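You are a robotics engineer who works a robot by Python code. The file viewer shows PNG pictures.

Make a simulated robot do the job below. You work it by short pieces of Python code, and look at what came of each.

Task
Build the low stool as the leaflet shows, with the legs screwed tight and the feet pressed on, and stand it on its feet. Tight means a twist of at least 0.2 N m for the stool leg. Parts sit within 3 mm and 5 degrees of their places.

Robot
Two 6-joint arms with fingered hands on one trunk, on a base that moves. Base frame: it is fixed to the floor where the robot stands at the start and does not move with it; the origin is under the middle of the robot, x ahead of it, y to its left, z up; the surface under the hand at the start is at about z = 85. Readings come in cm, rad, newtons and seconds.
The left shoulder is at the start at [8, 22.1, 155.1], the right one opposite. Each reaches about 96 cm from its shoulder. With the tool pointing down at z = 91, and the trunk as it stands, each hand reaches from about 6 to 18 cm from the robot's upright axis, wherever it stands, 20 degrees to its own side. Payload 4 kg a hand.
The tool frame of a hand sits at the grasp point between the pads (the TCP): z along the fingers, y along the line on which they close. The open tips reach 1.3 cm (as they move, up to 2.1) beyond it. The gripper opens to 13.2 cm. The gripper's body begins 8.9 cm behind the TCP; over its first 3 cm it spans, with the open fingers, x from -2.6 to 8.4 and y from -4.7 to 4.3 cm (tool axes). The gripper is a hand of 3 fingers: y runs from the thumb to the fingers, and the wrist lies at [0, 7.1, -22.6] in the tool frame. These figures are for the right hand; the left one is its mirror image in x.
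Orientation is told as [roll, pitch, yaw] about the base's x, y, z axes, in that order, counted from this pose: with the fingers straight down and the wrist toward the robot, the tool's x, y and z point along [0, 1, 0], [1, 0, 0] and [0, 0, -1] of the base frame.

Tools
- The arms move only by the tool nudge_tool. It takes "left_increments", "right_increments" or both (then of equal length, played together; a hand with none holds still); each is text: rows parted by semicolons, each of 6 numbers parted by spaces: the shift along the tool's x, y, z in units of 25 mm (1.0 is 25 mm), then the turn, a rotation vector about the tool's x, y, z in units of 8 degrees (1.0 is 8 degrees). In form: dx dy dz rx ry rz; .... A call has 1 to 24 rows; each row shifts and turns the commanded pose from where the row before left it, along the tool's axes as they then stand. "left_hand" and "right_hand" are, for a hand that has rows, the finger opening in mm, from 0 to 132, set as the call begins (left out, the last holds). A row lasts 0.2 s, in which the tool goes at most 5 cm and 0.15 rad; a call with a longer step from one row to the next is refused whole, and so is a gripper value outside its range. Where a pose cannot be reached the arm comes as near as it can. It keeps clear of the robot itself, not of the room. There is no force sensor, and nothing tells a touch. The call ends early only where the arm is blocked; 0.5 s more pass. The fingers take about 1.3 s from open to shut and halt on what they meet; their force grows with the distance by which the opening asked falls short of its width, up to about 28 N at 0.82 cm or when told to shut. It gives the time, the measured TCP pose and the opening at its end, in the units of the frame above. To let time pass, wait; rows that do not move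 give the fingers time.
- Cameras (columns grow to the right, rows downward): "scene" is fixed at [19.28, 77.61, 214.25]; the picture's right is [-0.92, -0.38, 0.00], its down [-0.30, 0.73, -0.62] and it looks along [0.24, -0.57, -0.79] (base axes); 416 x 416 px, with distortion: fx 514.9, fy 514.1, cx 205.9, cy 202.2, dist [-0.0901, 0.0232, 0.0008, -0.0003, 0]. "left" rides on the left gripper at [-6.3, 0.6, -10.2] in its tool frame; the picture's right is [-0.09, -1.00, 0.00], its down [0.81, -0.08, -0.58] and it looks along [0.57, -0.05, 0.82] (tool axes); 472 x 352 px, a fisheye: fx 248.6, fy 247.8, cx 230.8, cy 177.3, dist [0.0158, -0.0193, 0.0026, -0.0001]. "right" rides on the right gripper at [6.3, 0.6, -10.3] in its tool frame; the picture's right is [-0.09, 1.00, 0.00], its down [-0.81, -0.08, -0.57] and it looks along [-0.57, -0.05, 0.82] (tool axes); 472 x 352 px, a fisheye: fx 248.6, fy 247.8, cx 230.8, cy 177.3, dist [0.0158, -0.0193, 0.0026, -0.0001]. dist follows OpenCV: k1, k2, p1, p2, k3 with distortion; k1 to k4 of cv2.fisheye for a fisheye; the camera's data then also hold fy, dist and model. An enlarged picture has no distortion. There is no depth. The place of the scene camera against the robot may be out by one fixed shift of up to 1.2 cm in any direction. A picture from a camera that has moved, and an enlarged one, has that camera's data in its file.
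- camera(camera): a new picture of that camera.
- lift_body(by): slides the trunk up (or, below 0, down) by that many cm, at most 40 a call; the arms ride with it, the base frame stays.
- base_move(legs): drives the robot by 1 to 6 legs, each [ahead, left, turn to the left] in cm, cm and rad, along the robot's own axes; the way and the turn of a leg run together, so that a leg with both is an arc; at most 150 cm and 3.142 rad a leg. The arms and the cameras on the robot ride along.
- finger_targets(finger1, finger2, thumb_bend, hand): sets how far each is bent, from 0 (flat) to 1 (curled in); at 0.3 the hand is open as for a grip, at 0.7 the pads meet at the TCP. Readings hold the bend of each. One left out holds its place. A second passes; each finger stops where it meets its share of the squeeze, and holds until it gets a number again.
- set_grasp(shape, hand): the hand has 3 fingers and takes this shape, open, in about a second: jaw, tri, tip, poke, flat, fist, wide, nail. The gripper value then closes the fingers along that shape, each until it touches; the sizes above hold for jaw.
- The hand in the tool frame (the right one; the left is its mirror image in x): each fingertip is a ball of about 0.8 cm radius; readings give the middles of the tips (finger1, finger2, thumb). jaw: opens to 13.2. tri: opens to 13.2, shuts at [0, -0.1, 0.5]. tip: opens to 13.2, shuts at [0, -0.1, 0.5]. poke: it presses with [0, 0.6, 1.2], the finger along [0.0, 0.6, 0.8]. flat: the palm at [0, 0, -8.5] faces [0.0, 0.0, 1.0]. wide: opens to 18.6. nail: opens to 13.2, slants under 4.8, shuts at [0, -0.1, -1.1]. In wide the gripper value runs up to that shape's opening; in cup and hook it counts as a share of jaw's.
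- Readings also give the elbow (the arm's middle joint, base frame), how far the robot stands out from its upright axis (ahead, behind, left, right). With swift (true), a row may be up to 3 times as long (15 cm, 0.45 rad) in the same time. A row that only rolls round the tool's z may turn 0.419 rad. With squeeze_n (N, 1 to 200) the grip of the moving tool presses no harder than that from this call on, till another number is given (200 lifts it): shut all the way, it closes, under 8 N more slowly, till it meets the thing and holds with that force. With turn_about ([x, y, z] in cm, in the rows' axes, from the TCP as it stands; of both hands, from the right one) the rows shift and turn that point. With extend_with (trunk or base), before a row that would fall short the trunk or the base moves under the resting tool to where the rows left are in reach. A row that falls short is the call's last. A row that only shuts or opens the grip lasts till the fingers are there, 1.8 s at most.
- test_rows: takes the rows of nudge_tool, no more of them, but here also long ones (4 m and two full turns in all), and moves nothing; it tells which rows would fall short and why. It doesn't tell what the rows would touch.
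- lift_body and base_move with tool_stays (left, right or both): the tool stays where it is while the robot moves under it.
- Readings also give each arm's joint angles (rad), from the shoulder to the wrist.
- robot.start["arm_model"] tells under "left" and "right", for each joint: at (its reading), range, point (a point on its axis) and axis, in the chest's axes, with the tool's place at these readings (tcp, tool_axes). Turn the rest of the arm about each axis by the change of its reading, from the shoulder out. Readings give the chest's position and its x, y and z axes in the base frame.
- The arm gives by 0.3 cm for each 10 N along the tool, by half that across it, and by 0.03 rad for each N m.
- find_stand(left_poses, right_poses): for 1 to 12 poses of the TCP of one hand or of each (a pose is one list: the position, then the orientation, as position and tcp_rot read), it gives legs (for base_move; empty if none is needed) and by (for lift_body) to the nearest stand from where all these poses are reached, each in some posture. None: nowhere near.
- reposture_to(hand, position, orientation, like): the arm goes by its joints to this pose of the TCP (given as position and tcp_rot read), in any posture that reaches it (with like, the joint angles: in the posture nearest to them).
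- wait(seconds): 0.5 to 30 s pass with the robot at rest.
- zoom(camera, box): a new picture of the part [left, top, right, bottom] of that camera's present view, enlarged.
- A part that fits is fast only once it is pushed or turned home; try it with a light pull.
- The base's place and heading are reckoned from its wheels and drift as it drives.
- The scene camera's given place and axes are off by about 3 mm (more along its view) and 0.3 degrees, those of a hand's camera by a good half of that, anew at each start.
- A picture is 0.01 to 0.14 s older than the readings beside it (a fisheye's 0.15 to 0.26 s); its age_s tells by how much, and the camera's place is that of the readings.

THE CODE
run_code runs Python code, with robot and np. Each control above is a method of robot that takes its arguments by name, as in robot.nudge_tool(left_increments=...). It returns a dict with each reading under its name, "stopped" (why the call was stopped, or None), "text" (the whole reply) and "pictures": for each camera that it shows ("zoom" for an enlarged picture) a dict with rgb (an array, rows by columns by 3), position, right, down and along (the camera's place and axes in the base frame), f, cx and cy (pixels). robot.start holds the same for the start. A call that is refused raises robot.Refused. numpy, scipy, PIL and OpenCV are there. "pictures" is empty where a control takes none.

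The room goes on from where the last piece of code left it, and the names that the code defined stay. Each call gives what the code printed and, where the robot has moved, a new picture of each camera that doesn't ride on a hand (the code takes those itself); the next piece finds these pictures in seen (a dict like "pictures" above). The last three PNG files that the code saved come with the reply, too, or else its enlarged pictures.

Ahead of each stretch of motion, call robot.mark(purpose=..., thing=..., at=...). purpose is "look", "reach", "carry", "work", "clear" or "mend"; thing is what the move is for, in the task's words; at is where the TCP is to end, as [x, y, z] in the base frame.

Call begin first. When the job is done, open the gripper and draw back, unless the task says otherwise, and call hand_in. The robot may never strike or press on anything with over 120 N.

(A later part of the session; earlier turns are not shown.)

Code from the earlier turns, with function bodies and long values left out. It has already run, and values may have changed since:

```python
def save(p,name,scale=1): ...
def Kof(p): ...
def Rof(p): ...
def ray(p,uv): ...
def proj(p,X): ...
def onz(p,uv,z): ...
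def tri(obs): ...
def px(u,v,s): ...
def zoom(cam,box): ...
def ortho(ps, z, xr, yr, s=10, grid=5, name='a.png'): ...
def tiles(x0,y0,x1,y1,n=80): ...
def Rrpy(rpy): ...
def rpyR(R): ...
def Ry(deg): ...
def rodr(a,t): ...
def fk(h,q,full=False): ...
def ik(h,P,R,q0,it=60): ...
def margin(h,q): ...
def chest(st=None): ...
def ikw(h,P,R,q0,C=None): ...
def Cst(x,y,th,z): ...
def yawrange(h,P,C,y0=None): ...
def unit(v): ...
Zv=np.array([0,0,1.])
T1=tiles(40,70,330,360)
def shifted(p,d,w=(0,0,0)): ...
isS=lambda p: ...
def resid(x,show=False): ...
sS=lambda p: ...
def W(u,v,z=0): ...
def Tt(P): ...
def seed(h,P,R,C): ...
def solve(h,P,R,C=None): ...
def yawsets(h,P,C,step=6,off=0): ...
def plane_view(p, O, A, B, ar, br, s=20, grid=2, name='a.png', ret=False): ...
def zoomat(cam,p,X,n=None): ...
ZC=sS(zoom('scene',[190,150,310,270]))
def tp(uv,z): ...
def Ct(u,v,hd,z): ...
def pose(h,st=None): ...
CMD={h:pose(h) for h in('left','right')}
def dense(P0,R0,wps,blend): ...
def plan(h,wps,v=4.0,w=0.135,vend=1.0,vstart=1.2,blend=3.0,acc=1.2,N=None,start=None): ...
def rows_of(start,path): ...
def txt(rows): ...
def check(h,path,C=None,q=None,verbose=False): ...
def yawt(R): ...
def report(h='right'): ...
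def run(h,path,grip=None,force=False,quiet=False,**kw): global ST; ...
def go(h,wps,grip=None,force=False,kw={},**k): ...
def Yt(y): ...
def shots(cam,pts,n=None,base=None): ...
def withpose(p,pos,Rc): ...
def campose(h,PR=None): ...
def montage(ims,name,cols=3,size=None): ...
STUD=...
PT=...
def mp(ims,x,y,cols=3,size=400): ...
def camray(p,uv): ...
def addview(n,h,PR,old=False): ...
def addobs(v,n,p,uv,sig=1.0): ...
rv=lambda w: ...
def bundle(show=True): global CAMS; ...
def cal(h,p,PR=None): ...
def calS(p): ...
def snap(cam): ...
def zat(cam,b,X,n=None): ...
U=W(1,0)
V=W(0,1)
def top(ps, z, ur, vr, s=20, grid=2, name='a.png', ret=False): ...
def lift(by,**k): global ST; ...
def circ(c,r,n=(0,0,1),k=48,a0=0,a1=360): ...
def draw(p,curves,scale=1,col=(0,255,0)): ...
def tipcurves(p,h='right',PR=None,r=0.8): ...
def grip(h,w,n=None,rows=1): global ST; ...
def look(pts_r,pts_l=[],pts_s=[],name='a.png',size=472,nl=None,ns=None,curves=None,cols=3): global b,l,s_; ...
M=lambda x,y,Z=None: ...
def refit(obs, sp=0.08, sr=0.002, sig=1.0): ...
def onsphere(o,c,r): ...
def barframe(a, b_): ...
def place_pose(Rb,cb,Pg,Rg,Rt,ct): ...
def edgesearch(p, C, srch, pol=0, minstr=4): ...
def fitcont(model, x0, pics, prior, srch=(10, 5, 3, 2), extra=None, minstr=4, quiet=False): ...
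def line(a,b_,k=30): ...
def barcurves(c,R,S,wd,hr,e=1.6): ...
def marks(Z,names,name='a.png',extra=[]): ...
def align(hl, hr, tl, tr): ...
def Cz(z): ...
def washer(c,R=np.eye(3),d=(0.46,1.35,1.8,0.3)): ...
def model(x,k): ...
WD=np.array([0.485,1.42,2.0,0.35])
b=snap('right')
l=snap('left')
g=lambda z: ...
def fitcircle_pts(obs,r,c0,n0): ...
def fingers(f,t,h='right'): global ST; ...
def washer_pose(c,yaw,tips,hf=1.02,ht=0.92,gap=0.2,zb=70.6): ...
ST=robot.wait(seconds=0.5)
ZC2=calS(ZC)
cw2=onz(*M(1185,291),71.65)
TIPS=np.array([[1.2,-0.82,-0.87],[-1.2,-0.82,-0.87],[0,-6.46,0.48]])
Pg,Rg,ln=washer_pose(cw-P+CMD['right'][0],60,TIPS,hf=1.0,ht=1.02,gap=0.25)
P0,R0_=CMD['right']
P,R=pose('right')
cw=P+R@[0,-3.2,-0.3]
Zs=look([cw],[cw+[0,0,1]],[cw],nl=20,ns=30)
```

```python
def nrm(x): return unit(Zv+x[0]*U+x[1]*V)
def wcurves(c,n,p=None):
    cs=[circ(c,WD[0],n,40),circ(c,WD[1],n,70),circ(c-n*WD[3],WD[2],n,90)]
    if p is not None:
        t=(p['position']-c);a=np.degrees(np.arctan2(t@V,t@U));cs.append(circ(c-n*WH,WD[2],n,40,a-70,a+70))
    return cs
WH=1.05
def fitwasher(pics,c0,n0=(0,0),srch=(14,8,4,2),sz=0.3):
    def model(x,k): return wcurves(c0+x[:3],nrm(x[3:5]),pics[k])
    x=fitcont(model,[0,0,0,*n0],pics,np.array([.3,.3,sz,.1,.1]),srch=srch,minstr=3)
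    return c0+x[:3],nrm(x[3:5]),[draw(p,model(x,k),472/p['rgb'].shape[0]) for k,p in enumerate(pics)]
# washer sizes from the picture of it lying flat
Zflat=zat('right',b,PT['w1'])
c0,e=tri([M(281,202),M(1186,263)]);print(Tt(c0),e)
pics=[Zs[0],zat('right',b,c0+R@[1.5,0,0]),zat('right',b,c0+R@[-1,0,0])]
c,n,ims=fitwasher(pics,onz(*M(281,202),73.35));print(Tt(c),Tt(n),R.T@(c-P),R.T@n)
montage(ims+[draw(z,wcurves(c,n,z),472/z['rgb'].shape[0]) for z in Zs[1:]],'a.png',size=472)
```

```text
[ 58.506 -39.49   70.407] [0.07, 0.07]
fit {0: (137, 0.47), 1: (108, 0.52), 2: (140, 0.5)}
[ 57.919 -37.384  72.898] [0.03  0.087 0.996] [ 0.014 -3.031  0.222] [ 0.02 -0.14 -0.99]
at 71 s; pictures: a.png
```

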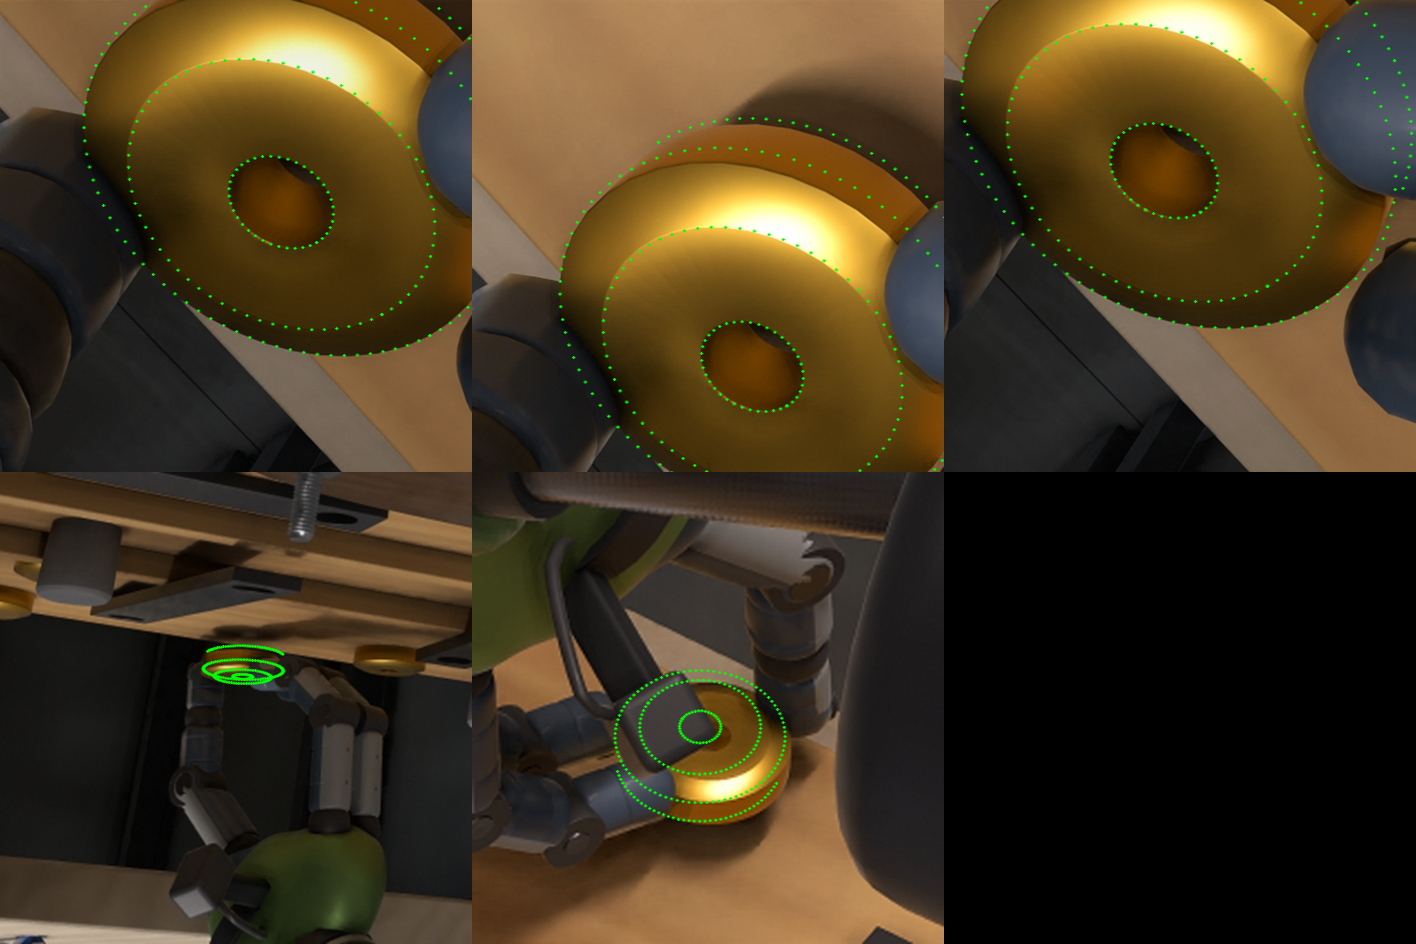

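```python
def model(x,k):
    global WD,WH
    WD=np.array([x[5],x[6],2.0,x[7]]);WH=x[8];return wcurves(c+x[:3],nrm(x[3:5]),pics[k])
x=fitcont(model,[0,0,0,0.03,0.087,0.485,1.42,0.2,0.98],pics,np.array([.3,.3,.3,.1,.1,.05,.05,.1,.1]),srch=(8,4,2),minstr=3);print(x)
cs=model(x,0);c=c+x[:3];n=nrm(x[3:5]);ct_,nt_=R.T@(c-P),R.T@n;print(Tt(c),ct_,nt_)
montage([draw(p,wcurves(c,n,p)) for p in pics],'b.png',size=472)
def upright(nt,yaw):
    # tool rotation near Yt(yaw) that puts tool vector nt straight up
    R=Yt(yaw);w=np.cross(R@nt,Zv);s=np.linalg.norm(w)
    return rv(w/s*np.arcsin(s))@R if s>1e-9 else R
Rp=upright(nt_,165);Pp=PT['FR']+[0,0,WH+0.55]-Rp@ct_
P0,R0_=CMD['right']
path=plan('right',[(P0+V*1.0+[0,0,2.5],R0_),(P0+V*10+[0,0,7],upright(nt_,95)),(Pp+[0,0,3],Rp),(Pp,Rp)],v=4,vstart=0.7,vend=0.6,blend=3,acc=0.8)
print(len(path),check('right',path))
run('right',path)
P,R=pose('right');cw=P+R@ct_
Zs=look([cw,cw+R@[1.5,0,0],PT['FL'],PT['BR']],[PT['FR']],[PT['FR']],nl=30,ns=30);save(b,'c.png',2)
```

```text
fit {0: (163, 0.25), 1: (153, 0.31), 2: (158, 0.24)}
[ 0.012 -0.227 -0.247  0.046  0.048  0.506  1.481  0.204  1.039]
[ 57.978 -37.604  72.651] [-0.148 -3.131  0.499] [-0.013 -0.166 -0.986]
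19 (0.039, 0.11, array([-1.343,  0.017,  0.   ,  1.482, -0.864, -1.538, -1.486]))
right t=75.3 tab [42.98   4.085 77.2  ] yaw_t 164.9 err [-0.025  0.16  -0.19 ] [ 0.001  0.003 -0.001] w 3.47 chest z 142.1 stopped: None
at 75 s; pictures: scene, b.png, a.png, c.png
```

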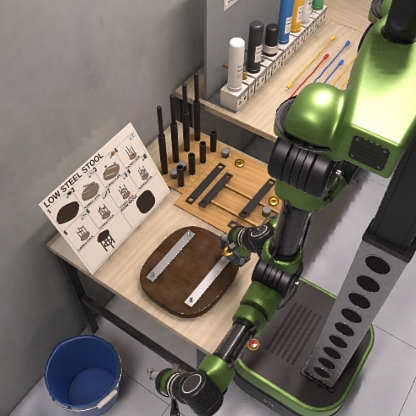

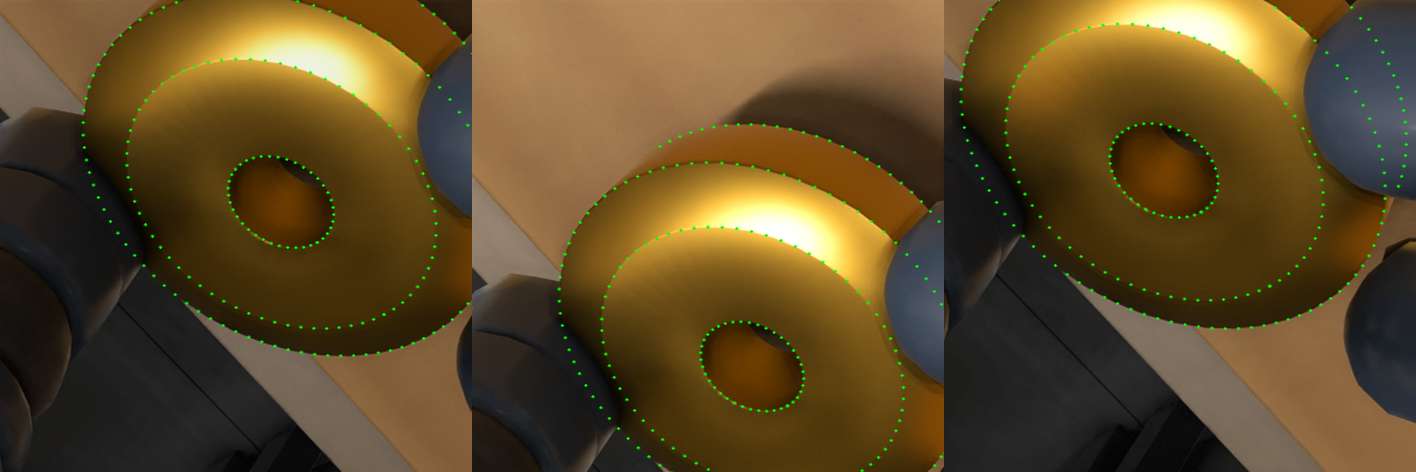

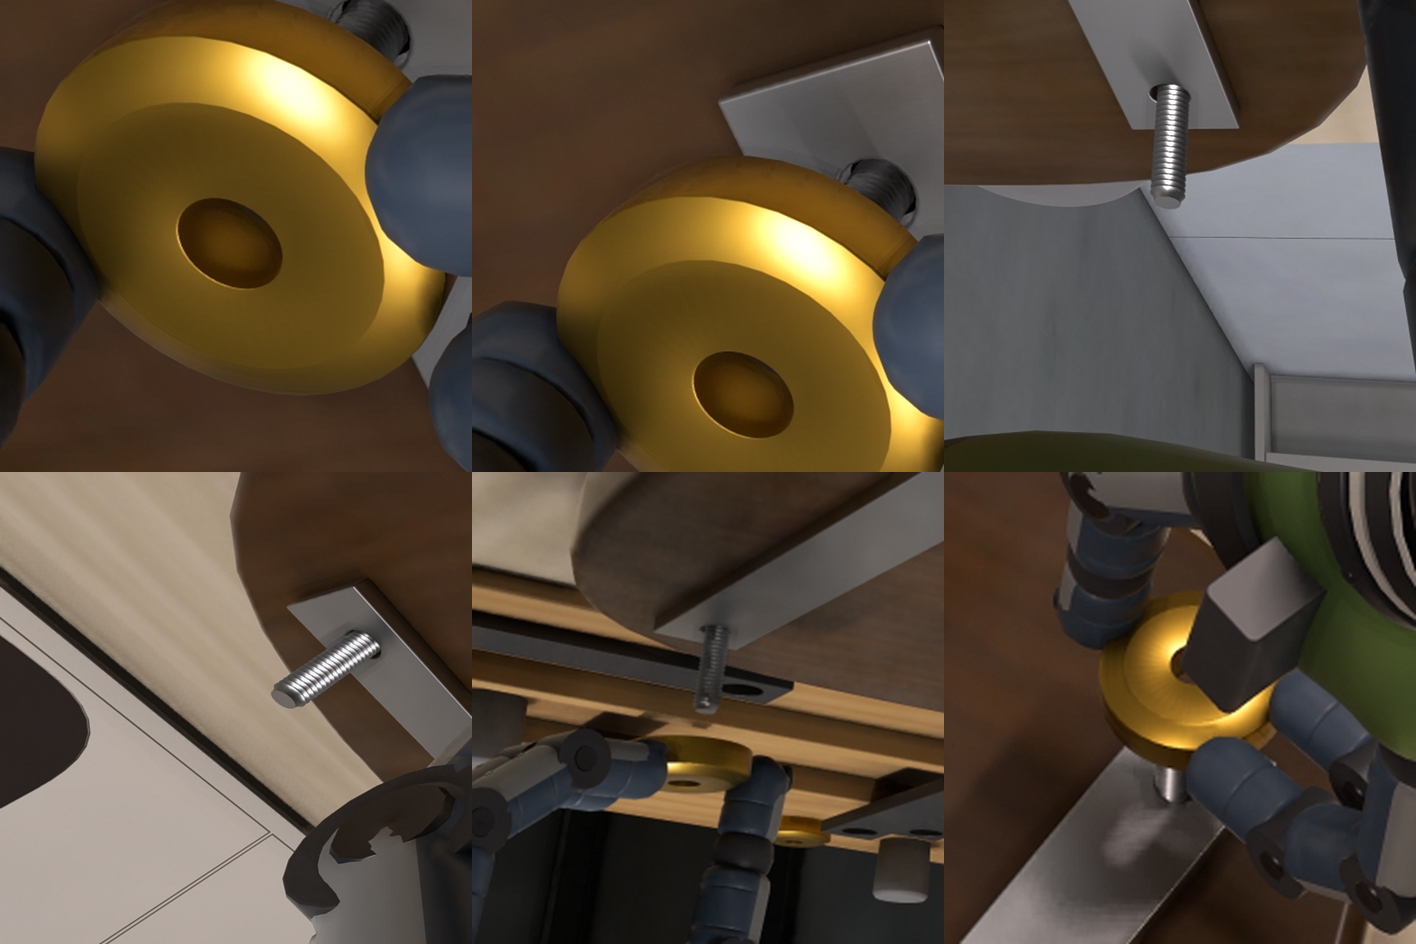

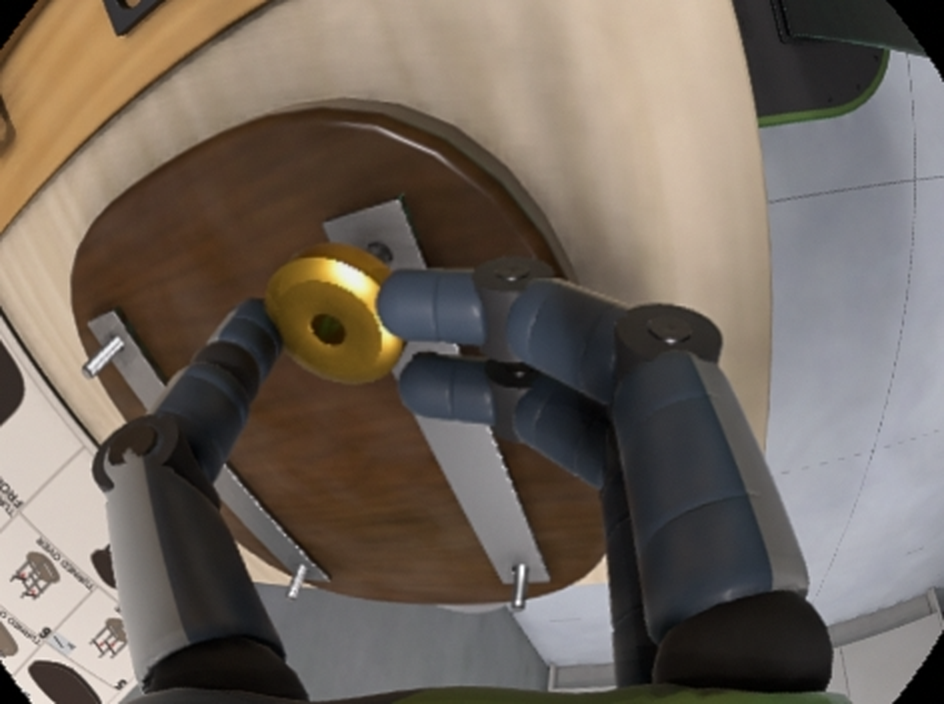

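```python
fr=refit([(*M(1167,201),PT['FL']),(*M(286,697),PT['BR'])],sp=0.12,sr=0.002)
fl=refit([(*M(706,709),PT['FR'])],sp=0.15,sr=0.001)
h,e=tri([fr(M(230,243)),fl(M(685,783))]);print(Tt(h-PT['FR']),e)
pics=[fr((z,0))[0] for z in Zs[:2]]
c,n,ims=fitwasher(pics,h);print(Tt(c-PT['FR']),Tt(n),'dist ratio',np.linalg.norm(h-pics[0]['position'])/np.linalg.norm(c-pics[0]['position']))
zl=fl((Zs[4],0))[0]
montage(ims+[draw(z,wcurves(h,n,z)+[circ(PT['FR'],0.3),circ(PT['FR']-[0,0,2.5],0.4)],472/z['rgb'].shape[0]) for z in [zl,Zs[5],pics[1]]],'a.png',size=472)
```

```text
refit [-0.02  -0.041  0.108 -0.001 -0.001  0.001] res [ 0.3 -0.3 -0.3  0.3]
refit [ 0.035  0.039 -0.14   0.     0.     0.   ] res [ 0.1 -0.2]
[-0.255 -0.214  2.187] [0.03, 0.03]
fit {0: (181, 0.25), 1: (143, 0.24)}
[0.176 0.089 1.564] [0.044 0.015 0.999] dist ratio 0.9370259885532295
at 75 s; pictures: a.png
```

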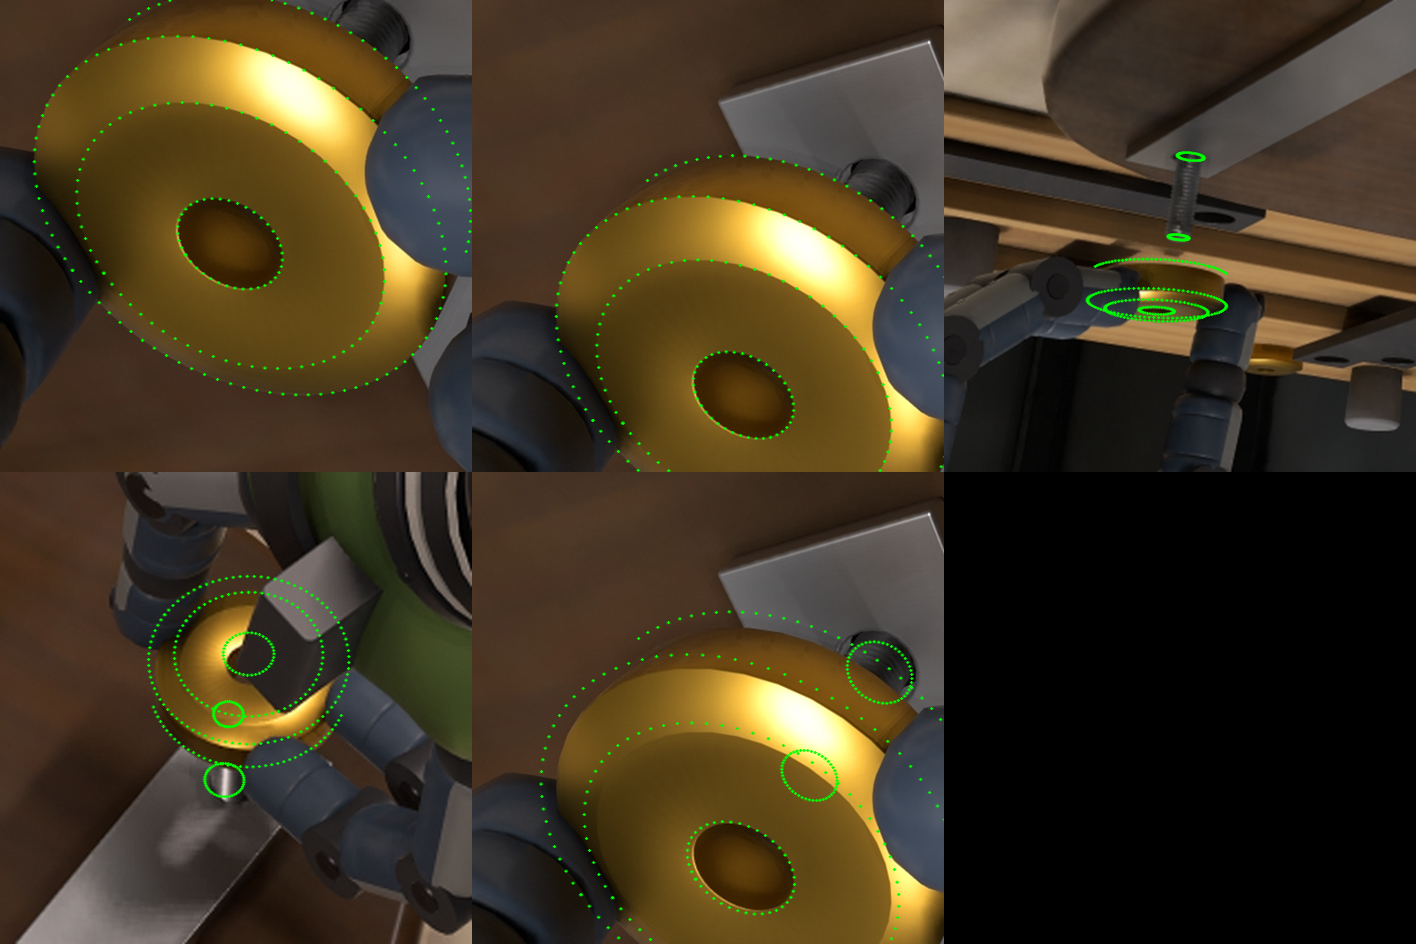

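```python
WD=WD*0.937;WH=WH*0.937;print(WD,WH)
def move_obj(c,n,tgt,h='right'):
    # new commanded pose that takes point c (axis n) to tgt (axis up)
    P0,R0_=CMD[h];w=np.cross(n,Zv);s=np.linalg.norm(w);D=rv(w/s*np.arcsin(s)) if s>1e-9 else np.eye(3)
    return tgt+D@(P0-c),D@R0_
P1,R1_=move_obj(h,n,PT['FR']+[0,0,WH+0.35])
P2=P1+[0,0,73.5+WH-(PT['FR'][2]+WH+0.35)]
go('right',[(P1,R1_),(P2,R1_)],v=0.8,w=0.04,vstart=0.4,vend=0.5,blend=0.15,acc=0.3)
print(ST['right_fingertips'])
Zs=look([PT['FR']-[0,0,1]],[PT['FR']],[PT['FR']],nl=30,ns=30)
```

```text
[0.474 1.388 1.874 0.191] 0.9736000987001577
right t=77.1 tab [43.191  4.294 73.7  ] yaw_t 164.5 err [-0.098  0.145 -0.033] [-0.001  0.007 -0.004] w 3.47 chest z 142.44 stopped: None
[[1.17, -0.88, -0.85], [-1.22, -0.86, -0.79], [0.01, -5.48, 0.51]]
at 77 s; pictures: scene, a.png
```

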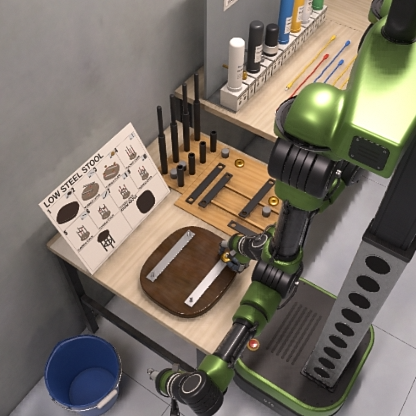

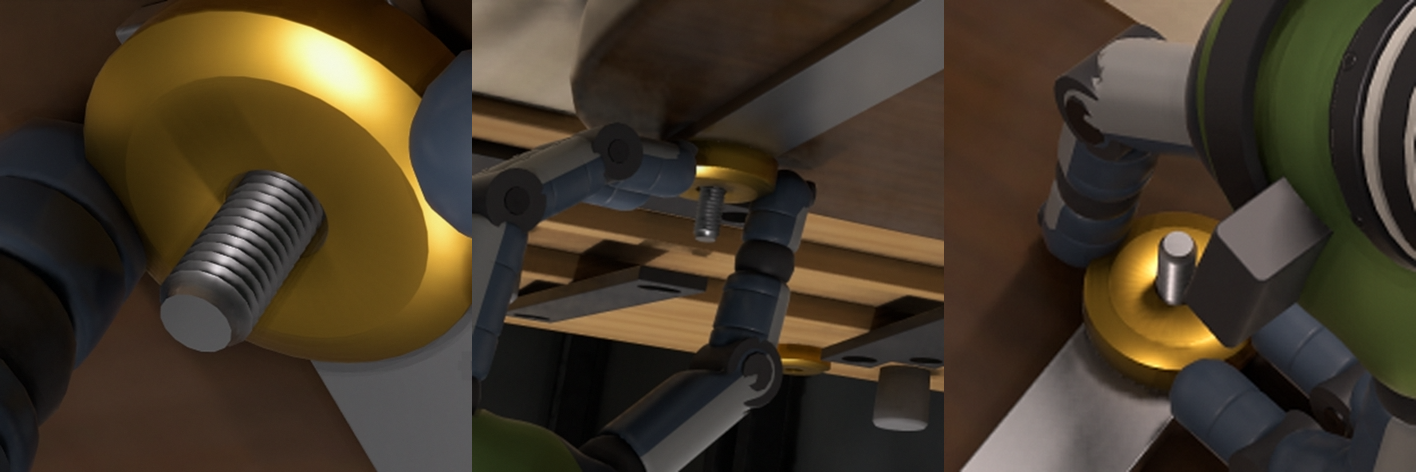

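```python
robot.mark(purpose='clear',thing='first washer',at=(CMD['right'][0]+[0,0,5]).tolist())
fingers(None,0.36)
def wgrasp(c,yaw,gap=0.3,hf=1.0,lean=14.0,zb=70.6):
    f=np.array([0,-0.83,-0.85]);R=Yt(yaw)@rv([np.radians(lean),0,0]);F=np.r_[c[:2],zb+hf]+Yt(yaw)[:,1]*(2.28+gap)
    return F-R@f,R
Pg,Rg=wgrasp(PT['w1'],70)
P0,R0_=CMD['right'];yb=unit(R0_[:,1]*[1,1,0])
path=plan('right',[(P0+yb*0.3+[0,0,1],R0_),(P0+yb*0.3+[0,0,5.5],R0_),(Pg+V*8+[0,0,7.5],wgrasp(PT['w1'],90)[1]),(Pg+[0,0,4.5],Rg),(Pg+[0,0,2.2],Rg)],v=4,vend=0.7,blend=3)
print(len(path),check('right',path),check('right',path+[(Pg,Rg)]))
robot.mark(purpose='reach',thing='second washer',at=Pg.tolist())
run('right',path)
Zs=look([PT['w1']],[PT['w1']+[0,0,1],PT['FR']],[PT['w1'],PT['FR']],nl=24,ns=30);save(b,'b.png',2)
```

```text
[[1.19, -0.79, -0.81], [-1.22, -0.86, -0.79], [0.01, -6.59, 0.46]] [0.8, 0.8, 0.35] 4.37 None
16 (0.189, 0.11, array([-0.205,  0.378,  0.   ,  0.813, -0.774, -1.748, -0.936])) (0.189, 0.17, array([-0.205,  0.439,  0.   ,  0.639, -0.763, -1.666, -0.857]))
right t=81.9 tab [ 66.384 -32.672  72.58 ] yaw_t 69.9 err [ 0.199  0.118 -0.194] [-0.001  0.003 -0.002] w 4.44 chest z 142.12 stopped: None
at 82 s; pictures: scene, a.png, b.png
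```

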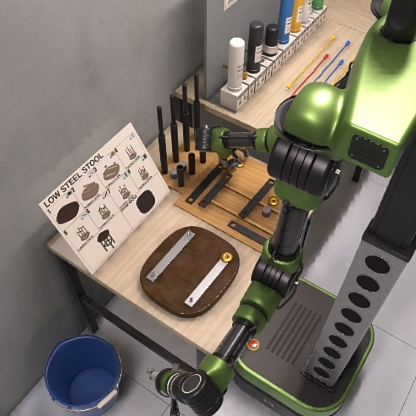

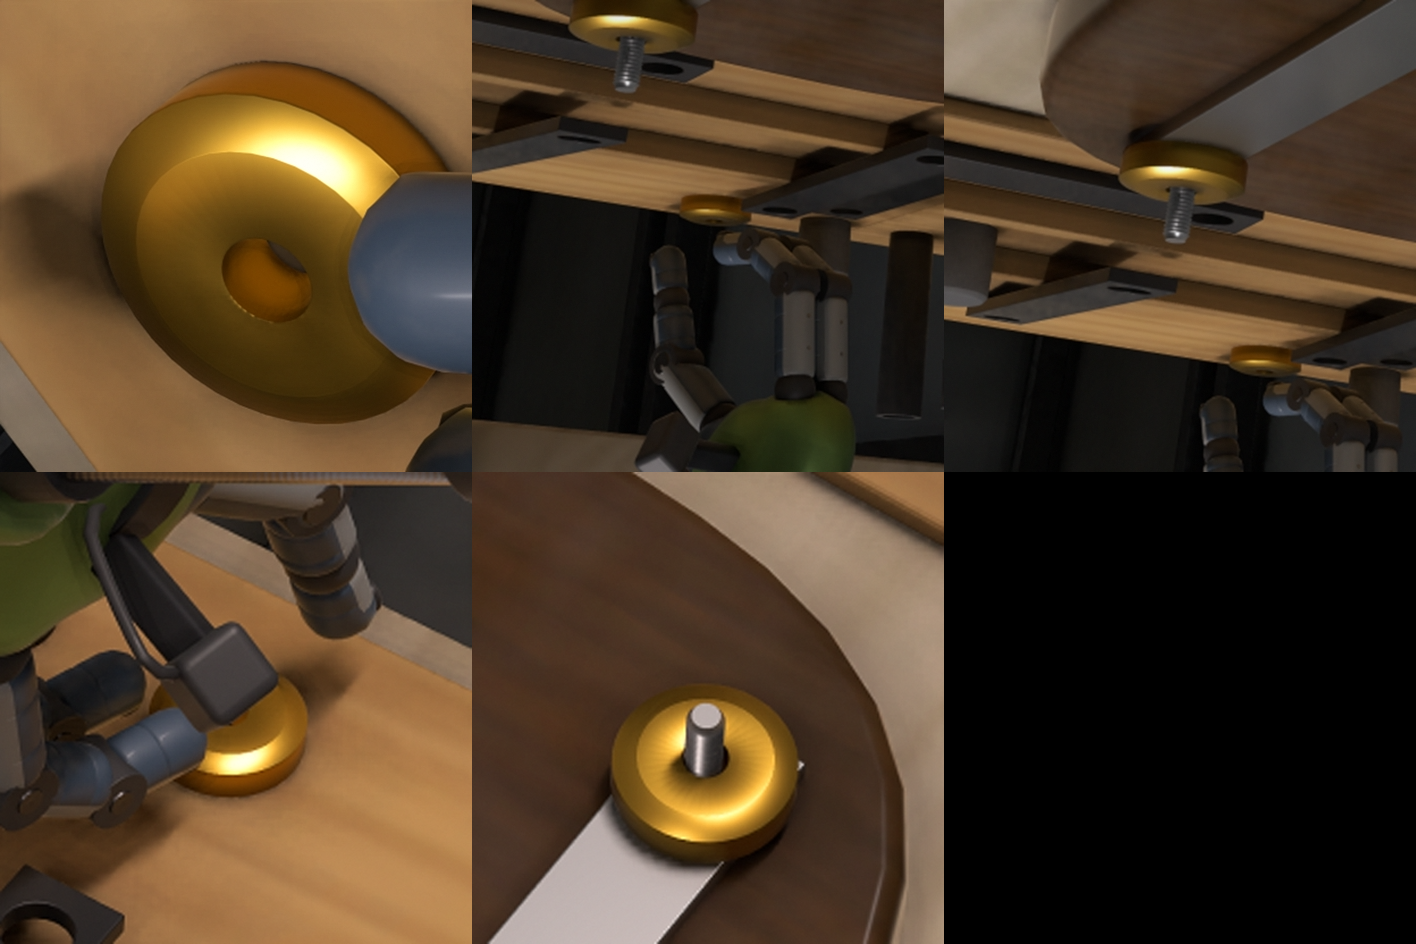

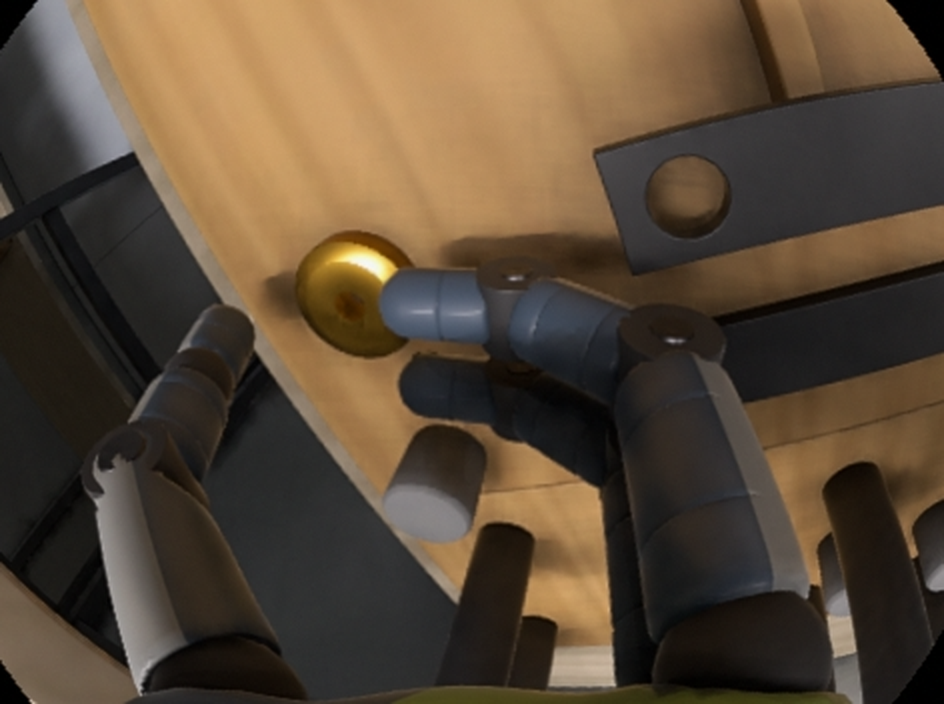

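```python
def fitflat(pics,c0,sz=0.15,srch=(16,8,4,2)):
    def model(x,k): return wcurves(c0+x[:3],Zv,pics[k])
    x=fitcont(model,[0,0,0],pics,np.array([.3,.3,sz]),srch=srch,minstr=3)
    return c0+x[:3],[draw(p,model(x,k),472/p['rgb'].shape[0]) for k,p in enumerate(pics)]
P,R=pose('right')
c,ims=fitflat([Zs[0]],onz(*M(267,281),71.6));print(Tt(c),Tt(c-P+CMD['right'][0]),Tt(PT['w1']))
cc=c-P+CMD['right'][0]
Pg,Rg=wgrasp(cc,78,zb=70.6)
print(Tt(Pg),check('right',[(Pg,Rg)]))
montage(ims,'b.png',size=472,cols=1)
```

```text
fit {0: (195, 0.25)}
[ 65.414 -35.764  71.785] [ 65.215 -35.882  71.979] [ 65.097 -35.778  71.664]
[ 65.876 -32.771  70.574] (0.368, 0.13, array([-0.227,  0.346,  0.   ,  0.802, -0.826, -1.639, -0.981]))
at 82 s; pictures: b.png
```

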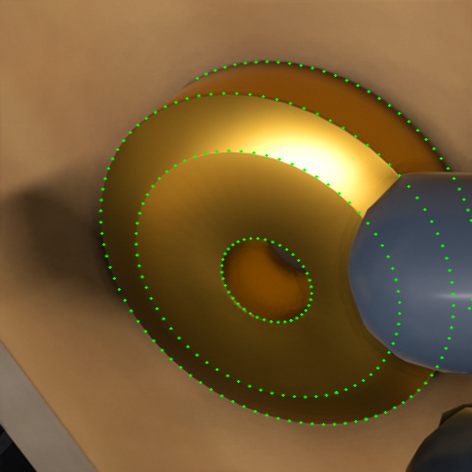

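```python
def toplane(p,c,z): o=p['position'];return o+(c-o)*(z-o[2])/(c[2]-o[2])
def pick_washer(c,yaw,zb=70.62,lift=2.0,lean=14.0):
    global Zs,P,R,cw
    P,R=pose('right');dz=CMD['right'][0][2]-P[2];cc=toplane(b,c,71.8-dz)-P+CMD['right'][0]
    Pg,Rg=wgrasp(cc,yaw,zb=zb,lean=lean)
    go('right',[(Pg+[0,0,1.4],Rg),(Pg,Rg)],v=1.0,w=0.08,vend=0.4,acc=0.4,blend=0.5,kw=dict(squeeze_n=16))
    print(ST['right_fingertips'])
    fingers(None,0.5)
    if ST['right_width']>3.85: print('thumb short');return False
    return True
def lift_check(dz=2.0):
    global Zs,P,R,cw
    P0,R0_=CMD['right']
    go('right',[(P0+[0,0,dz],R0_)],v=0.8,vstart=0.3,vend=0.8,acc=0.3)
    print(ST['right_fingertips'])
    P,R=pose('right');cw=P+R@[0,-3.0,-0.3]
    Zs=look([cw,cw+R@[1.5,0,0]],[cw+[0,0,1]],nl=20)
    c,n,ims=fitwasher(Zs[:2],cw,n0=(0,0),srch=(25,14,8,4,2));print('washer',Tt(c),Tt(n),R.T@(c-P),R.T@n)
    montage(ims+[g(Zs[2])],'a.png',size=472);return R.T@(c-P),R.T@n
if pick_washer(c,78):
    robot.mark(purpose='carry',thing='second washer',at=[*PT['BR'][:2],73.6])
    ct_,nt_=lift_check()
```

```text
right t=83.3 tab [ 65.98  -32.748  70.69 ] yaw_t 78.3 err [0.042 0.162 0.096] [0.005 0.001 0.006] w 4.39 chest z 142.12 stopped: None
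[[1.24, -0.94, -0.96], [-1.23, -0.9, -0.93], [0.03, -6.52, 0.4]]
[[1.19, -0.55, -0.69], [-1.25, -0.5, -0.8], [-0.05, -5.21, 0.47]] [0.79, 0.79, 0.41] 3.45 None
right t=85.9 tab [ 66.022 -32.657  72.43 ] yaw_t 78.3 err [ 0.084  0.253 -0.164] [0.003 0.005 0.004] w 3.35 chest z 142.05 stopped: None
[[1.2, -0.45, -0.49], [-1.24, -0.48, -0.69], [0.04, -5.01, 0.61]]
fit {0: (172, 0.25), 1: (132, 0.27)}
washer [ 65.449 -35.094  73.376] [-0.036  0.051  0.998] [ 0.069 -2.657 -0.318] [ 0.052 -0.198 -0.979]
at 86 s; pictures: scene, a.png
```

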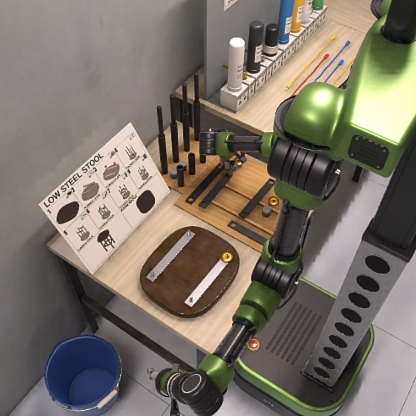

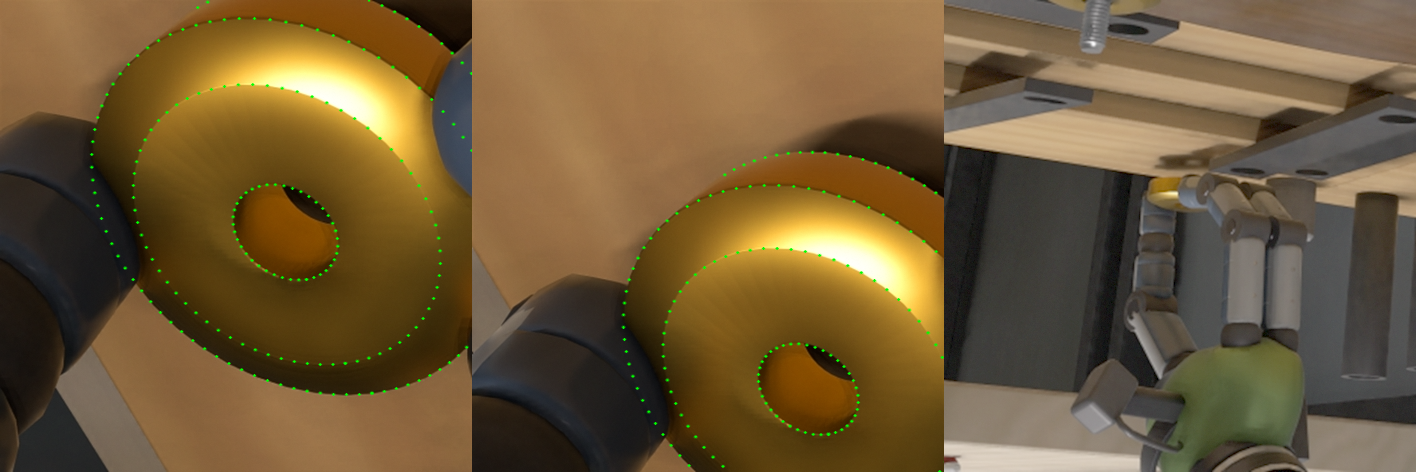

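```python
def carry_washer(name,yaw,via):
    global Zs,P,R,cw
    Rp=upright(nt_,yaw);Pp=PT[name]+[0,0,WH+0.6]-Rp@ct_
    P0,R0_=CMD['right']
    path=plan('right',[(P0+V*0.5+[0,0,3],R0_),(P0+V*8+[0,0,7],upright(nt_,via)),(Pp+[0,0,3],Rp),(Pp,Rp)],v=4,vstart=0.8,vend=0.6,blend=3,acc=0.8)
    print(len(path),check('right',path),check('right',path+[(Pp-[0,0,3],Rp)]))
    run('right',path)
    P,R=pose('right');cw=P+R@ct_
    others=[k for k in STUD if k!=name]
    Zs=look([cw,cw+R@[1.5,0,0]]+[PT[k] for k in others],[PT[name]],nl=30)
carry_washer('BR',165,100)
```

```text
16 (0.233, 0.09, array([-1.011,  0.228,  0.   ,  1.185, -0.912, -1.273, -1.67 ])) (0.233, 0.14, array([-1.011,  0.26 ,  0.   ,  1.048, -0.941, -1.21 , -1.582]))
right t=89.5 tab [58.787  3.356 76.45 ] yaw_t 165.2 err [ 0.126 -0.09  -0.141] [-0.003  0.004 -0.002] w 3.34 chest z 142.17 stopped: None
at 90 s; pictures: scene, a.png
```

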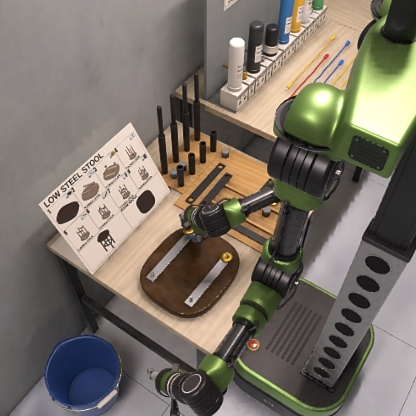

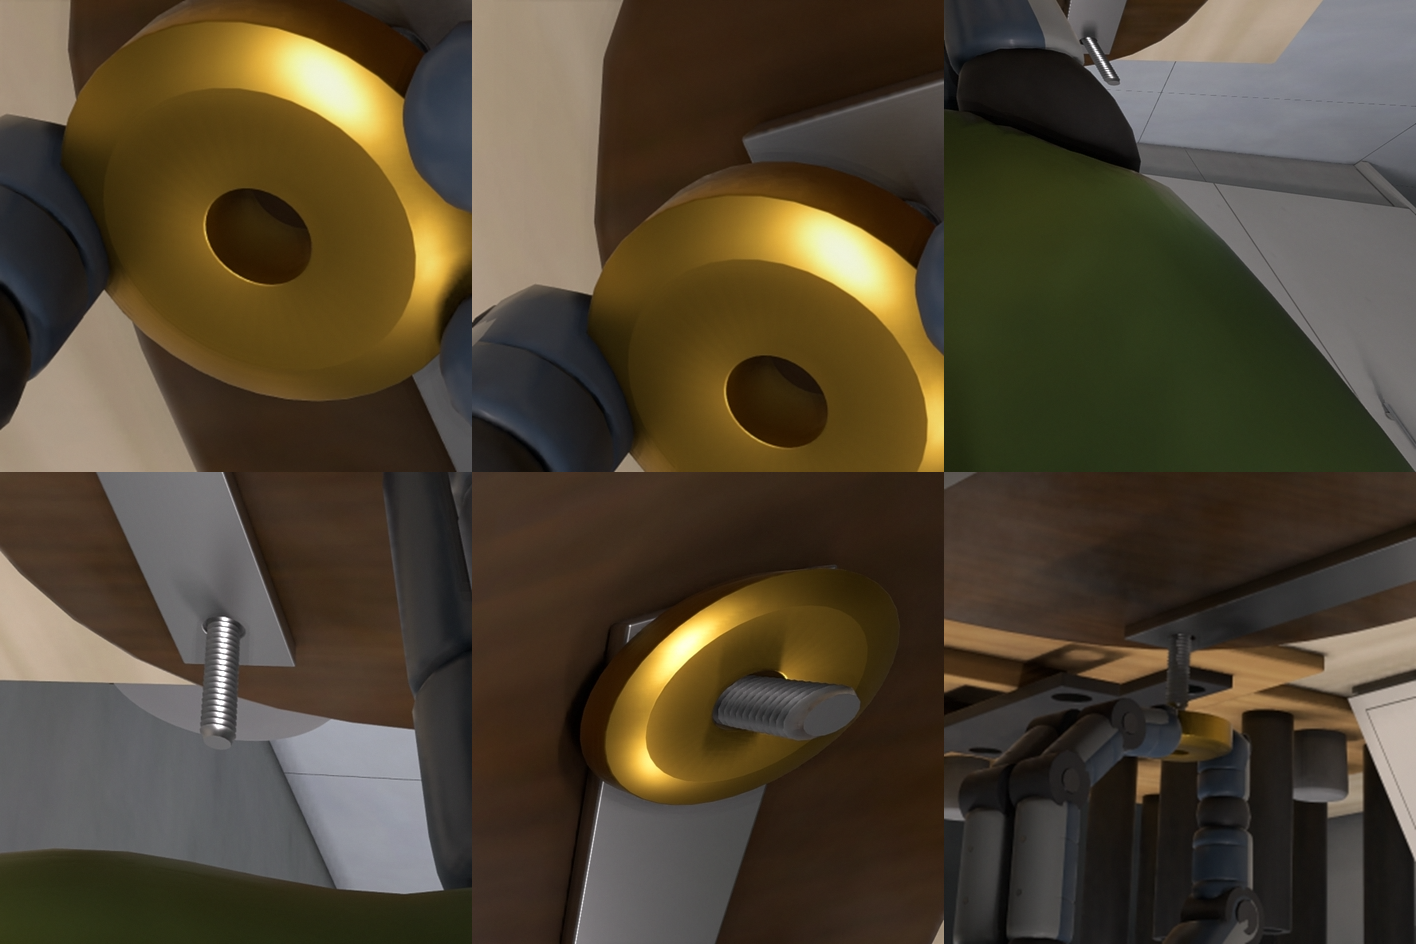

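```python
def offs(name,fr,lhole=None,lstud=None):
    pics=[fr((z,0))[0] for z in Zs[:2]]
    c,n,ims=fitwasher(pics,cw,srch=(25,14,8,4,2));print('by size',Tt(c-PT[name]),Tt(n))
    if lhole:
        fl=refit([(*M(*lstud),PT[name])],sp=0.15,sr=0.001)
        h,e=tri([(pics[0],proj(pics[0],c)),fl(M(*lhole))]);print('with left',Tt(h-PT[name]),e)
        zl=fl((Zs[5],0))[0];zl=withpose(zoomat('left',l,h,14),zl['position'],Rof(zl));zl['rgb']=g(zl)
        ims.append(draw(zl,wcurves(h,n,zl)+[circ(PT[name],0.3)]))
    else: h=c
    montage(ims,'b.png',size=472);return c,h,n
fr=refit([(*M(218,743),PT['BL']),(*M(831,713),PT['FR']),(*M(1115,81),PT['FL'])],sp=0.12,sr=0.002,sig=1.5)
c,h,n=offs('BR',fr,(1180,751),(1176,708))
```

```text
refit [-0.019  0.053 -0.018 -0.001  0.003 -0.002] res [-0.5 -1.1  0.4  0.5  0.1  1.1]
fit {0: (166, 0.25), 1: (137, 0.24)}
by size [ 0.047 -0.035  1.327] [-0.011  0.01   1.   ]
refit [ 0.082  0.059 -0.125  0.     0.     0.   ] res [ 0.2 -0.2]
with left [0.136 0.007 1.359] [0.1, 0.1]
at 90 s; pictures: b.png
```

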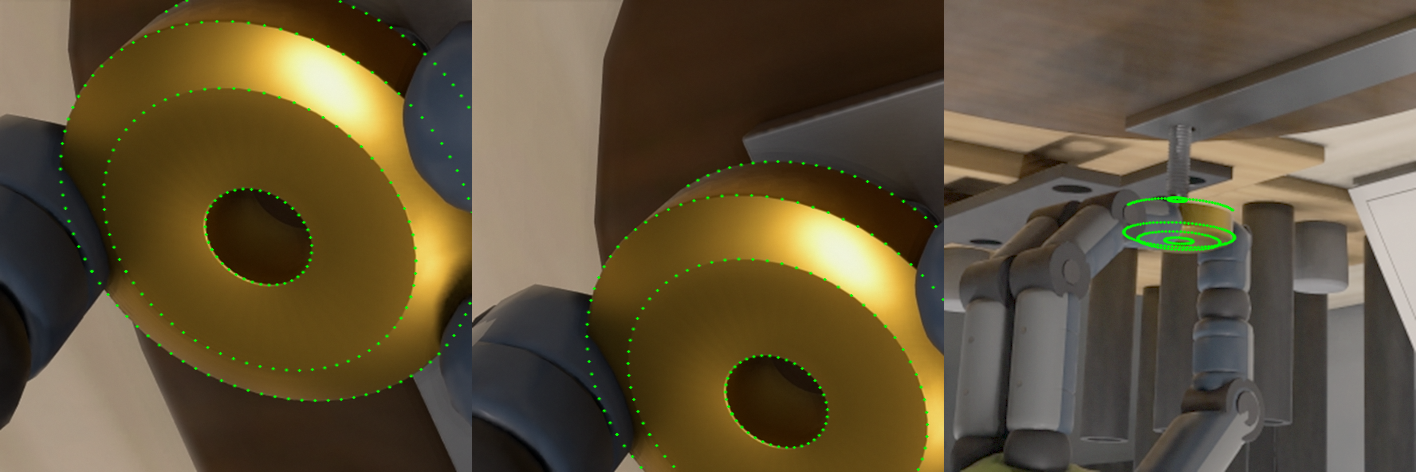

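```python
def put_washer(name,h,n):
    global Zs
    P1,R1_=move_obj(h,n,PT[name]+[0,0,WH+0.2])
    P2=P1+[0,0,73.5-(PT[name][2]+0.2)]
    go('right',[(P1,R1_),(P2,R1_)],v=0.8,w=0.04,vstart=0.4,vend=0.5,blend=0.1,acc=0.3)
    print(ST['right_fingertips'])
    Zs=look([PT[name]-[0,0,1]],[PT[name]],nl=30)
put_washer('BR',(2*c+h)/3,n)
```

```text
right t=91.1 tab [58.525  3.576 73.76 ] yaw_t 165.3 err [-0.052  0.104 -0.145] [-0.003  0.006  0.001] w 3.34 chest z 142.13 stopped: None
[[1.19, -0.54, -0.45], [-1.24, -0.48, -0.69], [0.04, -5.01, 0.61]]
at 91 s; pictures: scene, a.png
```

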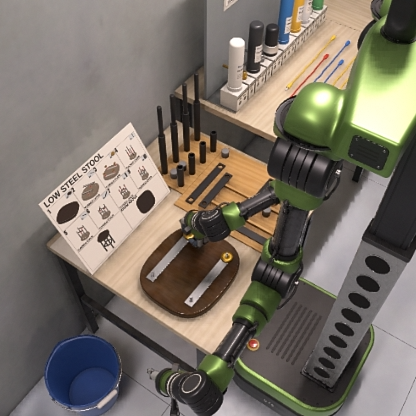

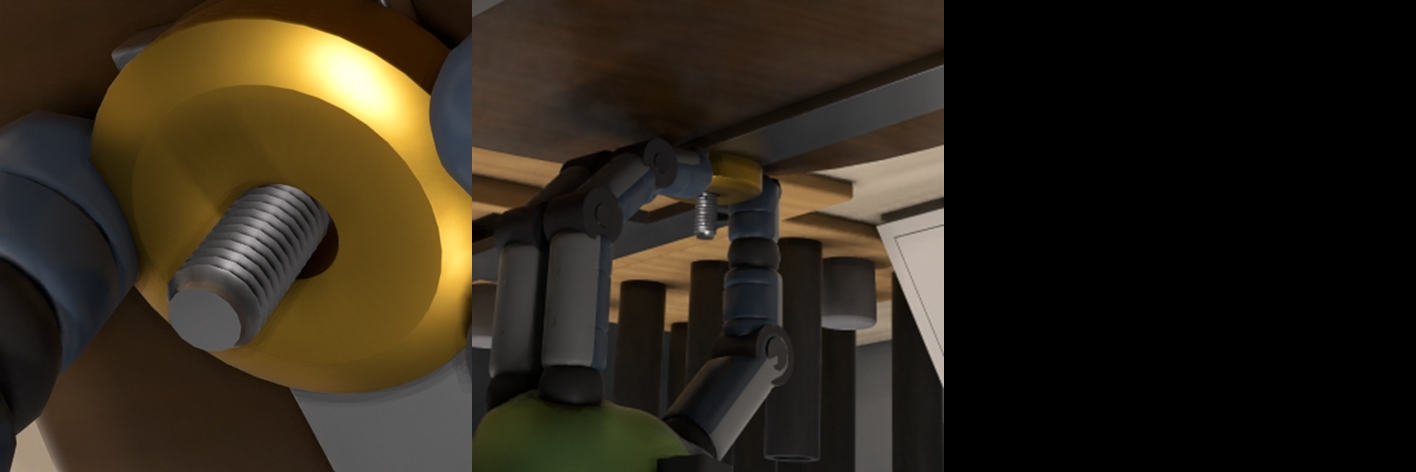

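```python
def next_washer(prev,name,wn,yaw,via):
    global Zs,c
    robot.mark(purpose='clear',thing=prev,at=(CMD['right'][0]+[0,0,5]).tolist())
    fingers(None,0.365)
    Pg,Rg=wgrasp(PT[wn],yaw)
    P0,R0_=CMD['right'];yb=unit(R0_[:,1]*[1,1,0])
    path=plan('right',[(P0+yb*0.3+[0,0,1],R0_),(P0+yb*0.3+[0,0,5.5],R0_),(Pg+V*8+[0,0,7.5],wgrasp(PT[wn],via)[1]),(Pg+[0,0,4.5],Rg),(Pg+[0,0,2.2],Rg)],v=4,vend=0.7,blend=3)
    print(len(path),check('right',path),check('right',path+[(Pg,Rg)]))
    robot.mark(purpose='reach',thing=name,at=Pg.tolist())
    run('right',path);print(ST['right_fingertips'])
    Zs=look([PT[wn]],name=None) if False else look([PT[wn]])
    c,ims=fitflat([Zs[0]],PT[wn]+pose('right')[0]-CMD['right'][0]+[0,0,0.2],srch=(25,14,8,4,2));print(Tt(c),Tt(c-pose('right')[0]+CMD['right'][0]),Tt(PT[wn]))
    montage(ims,'a.png',size=472,cols=1);save(b,'b.png',2)
next_washer('second washer','third washer','w3',110,120)
```

```text
[[1.22, -0.48, -0.5], [-1.24, -0.48, -0.69], [-0.03, -6.44, 0.48]] [0.77, 0.78, 0.36] 4.67 None
14 (0.274, 0.15, array([-0.493, -0.465,  0.   ,  1.726, -0.93 , -1.499, -1.239])) (0.274, 0.15, array([-0.494, -0.44 ,  0.   ,  1.64 , -0.934, -1.463, -1.191]))
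right t=95.6 tab [ 43.638 -33.785  72.56 ] yaw_t 110.3 err [-0.114  0.053 -0.214] [-0.001  0.002  0.005] w 4.81 chest z 142.24 stopped: None
[[1.22, -0.48, -0.5], [-1.24, -0.48, -0.69], [0.05, -6.48, 0.42]]
fit {0: (202, 0.27)}
[ 44.797 -36.695  71.833] [ 44.911 -36.748  72.048] [ 44.84  -36.826  71.482]
at 96 s; pictures: scene, a.png, b.png
```

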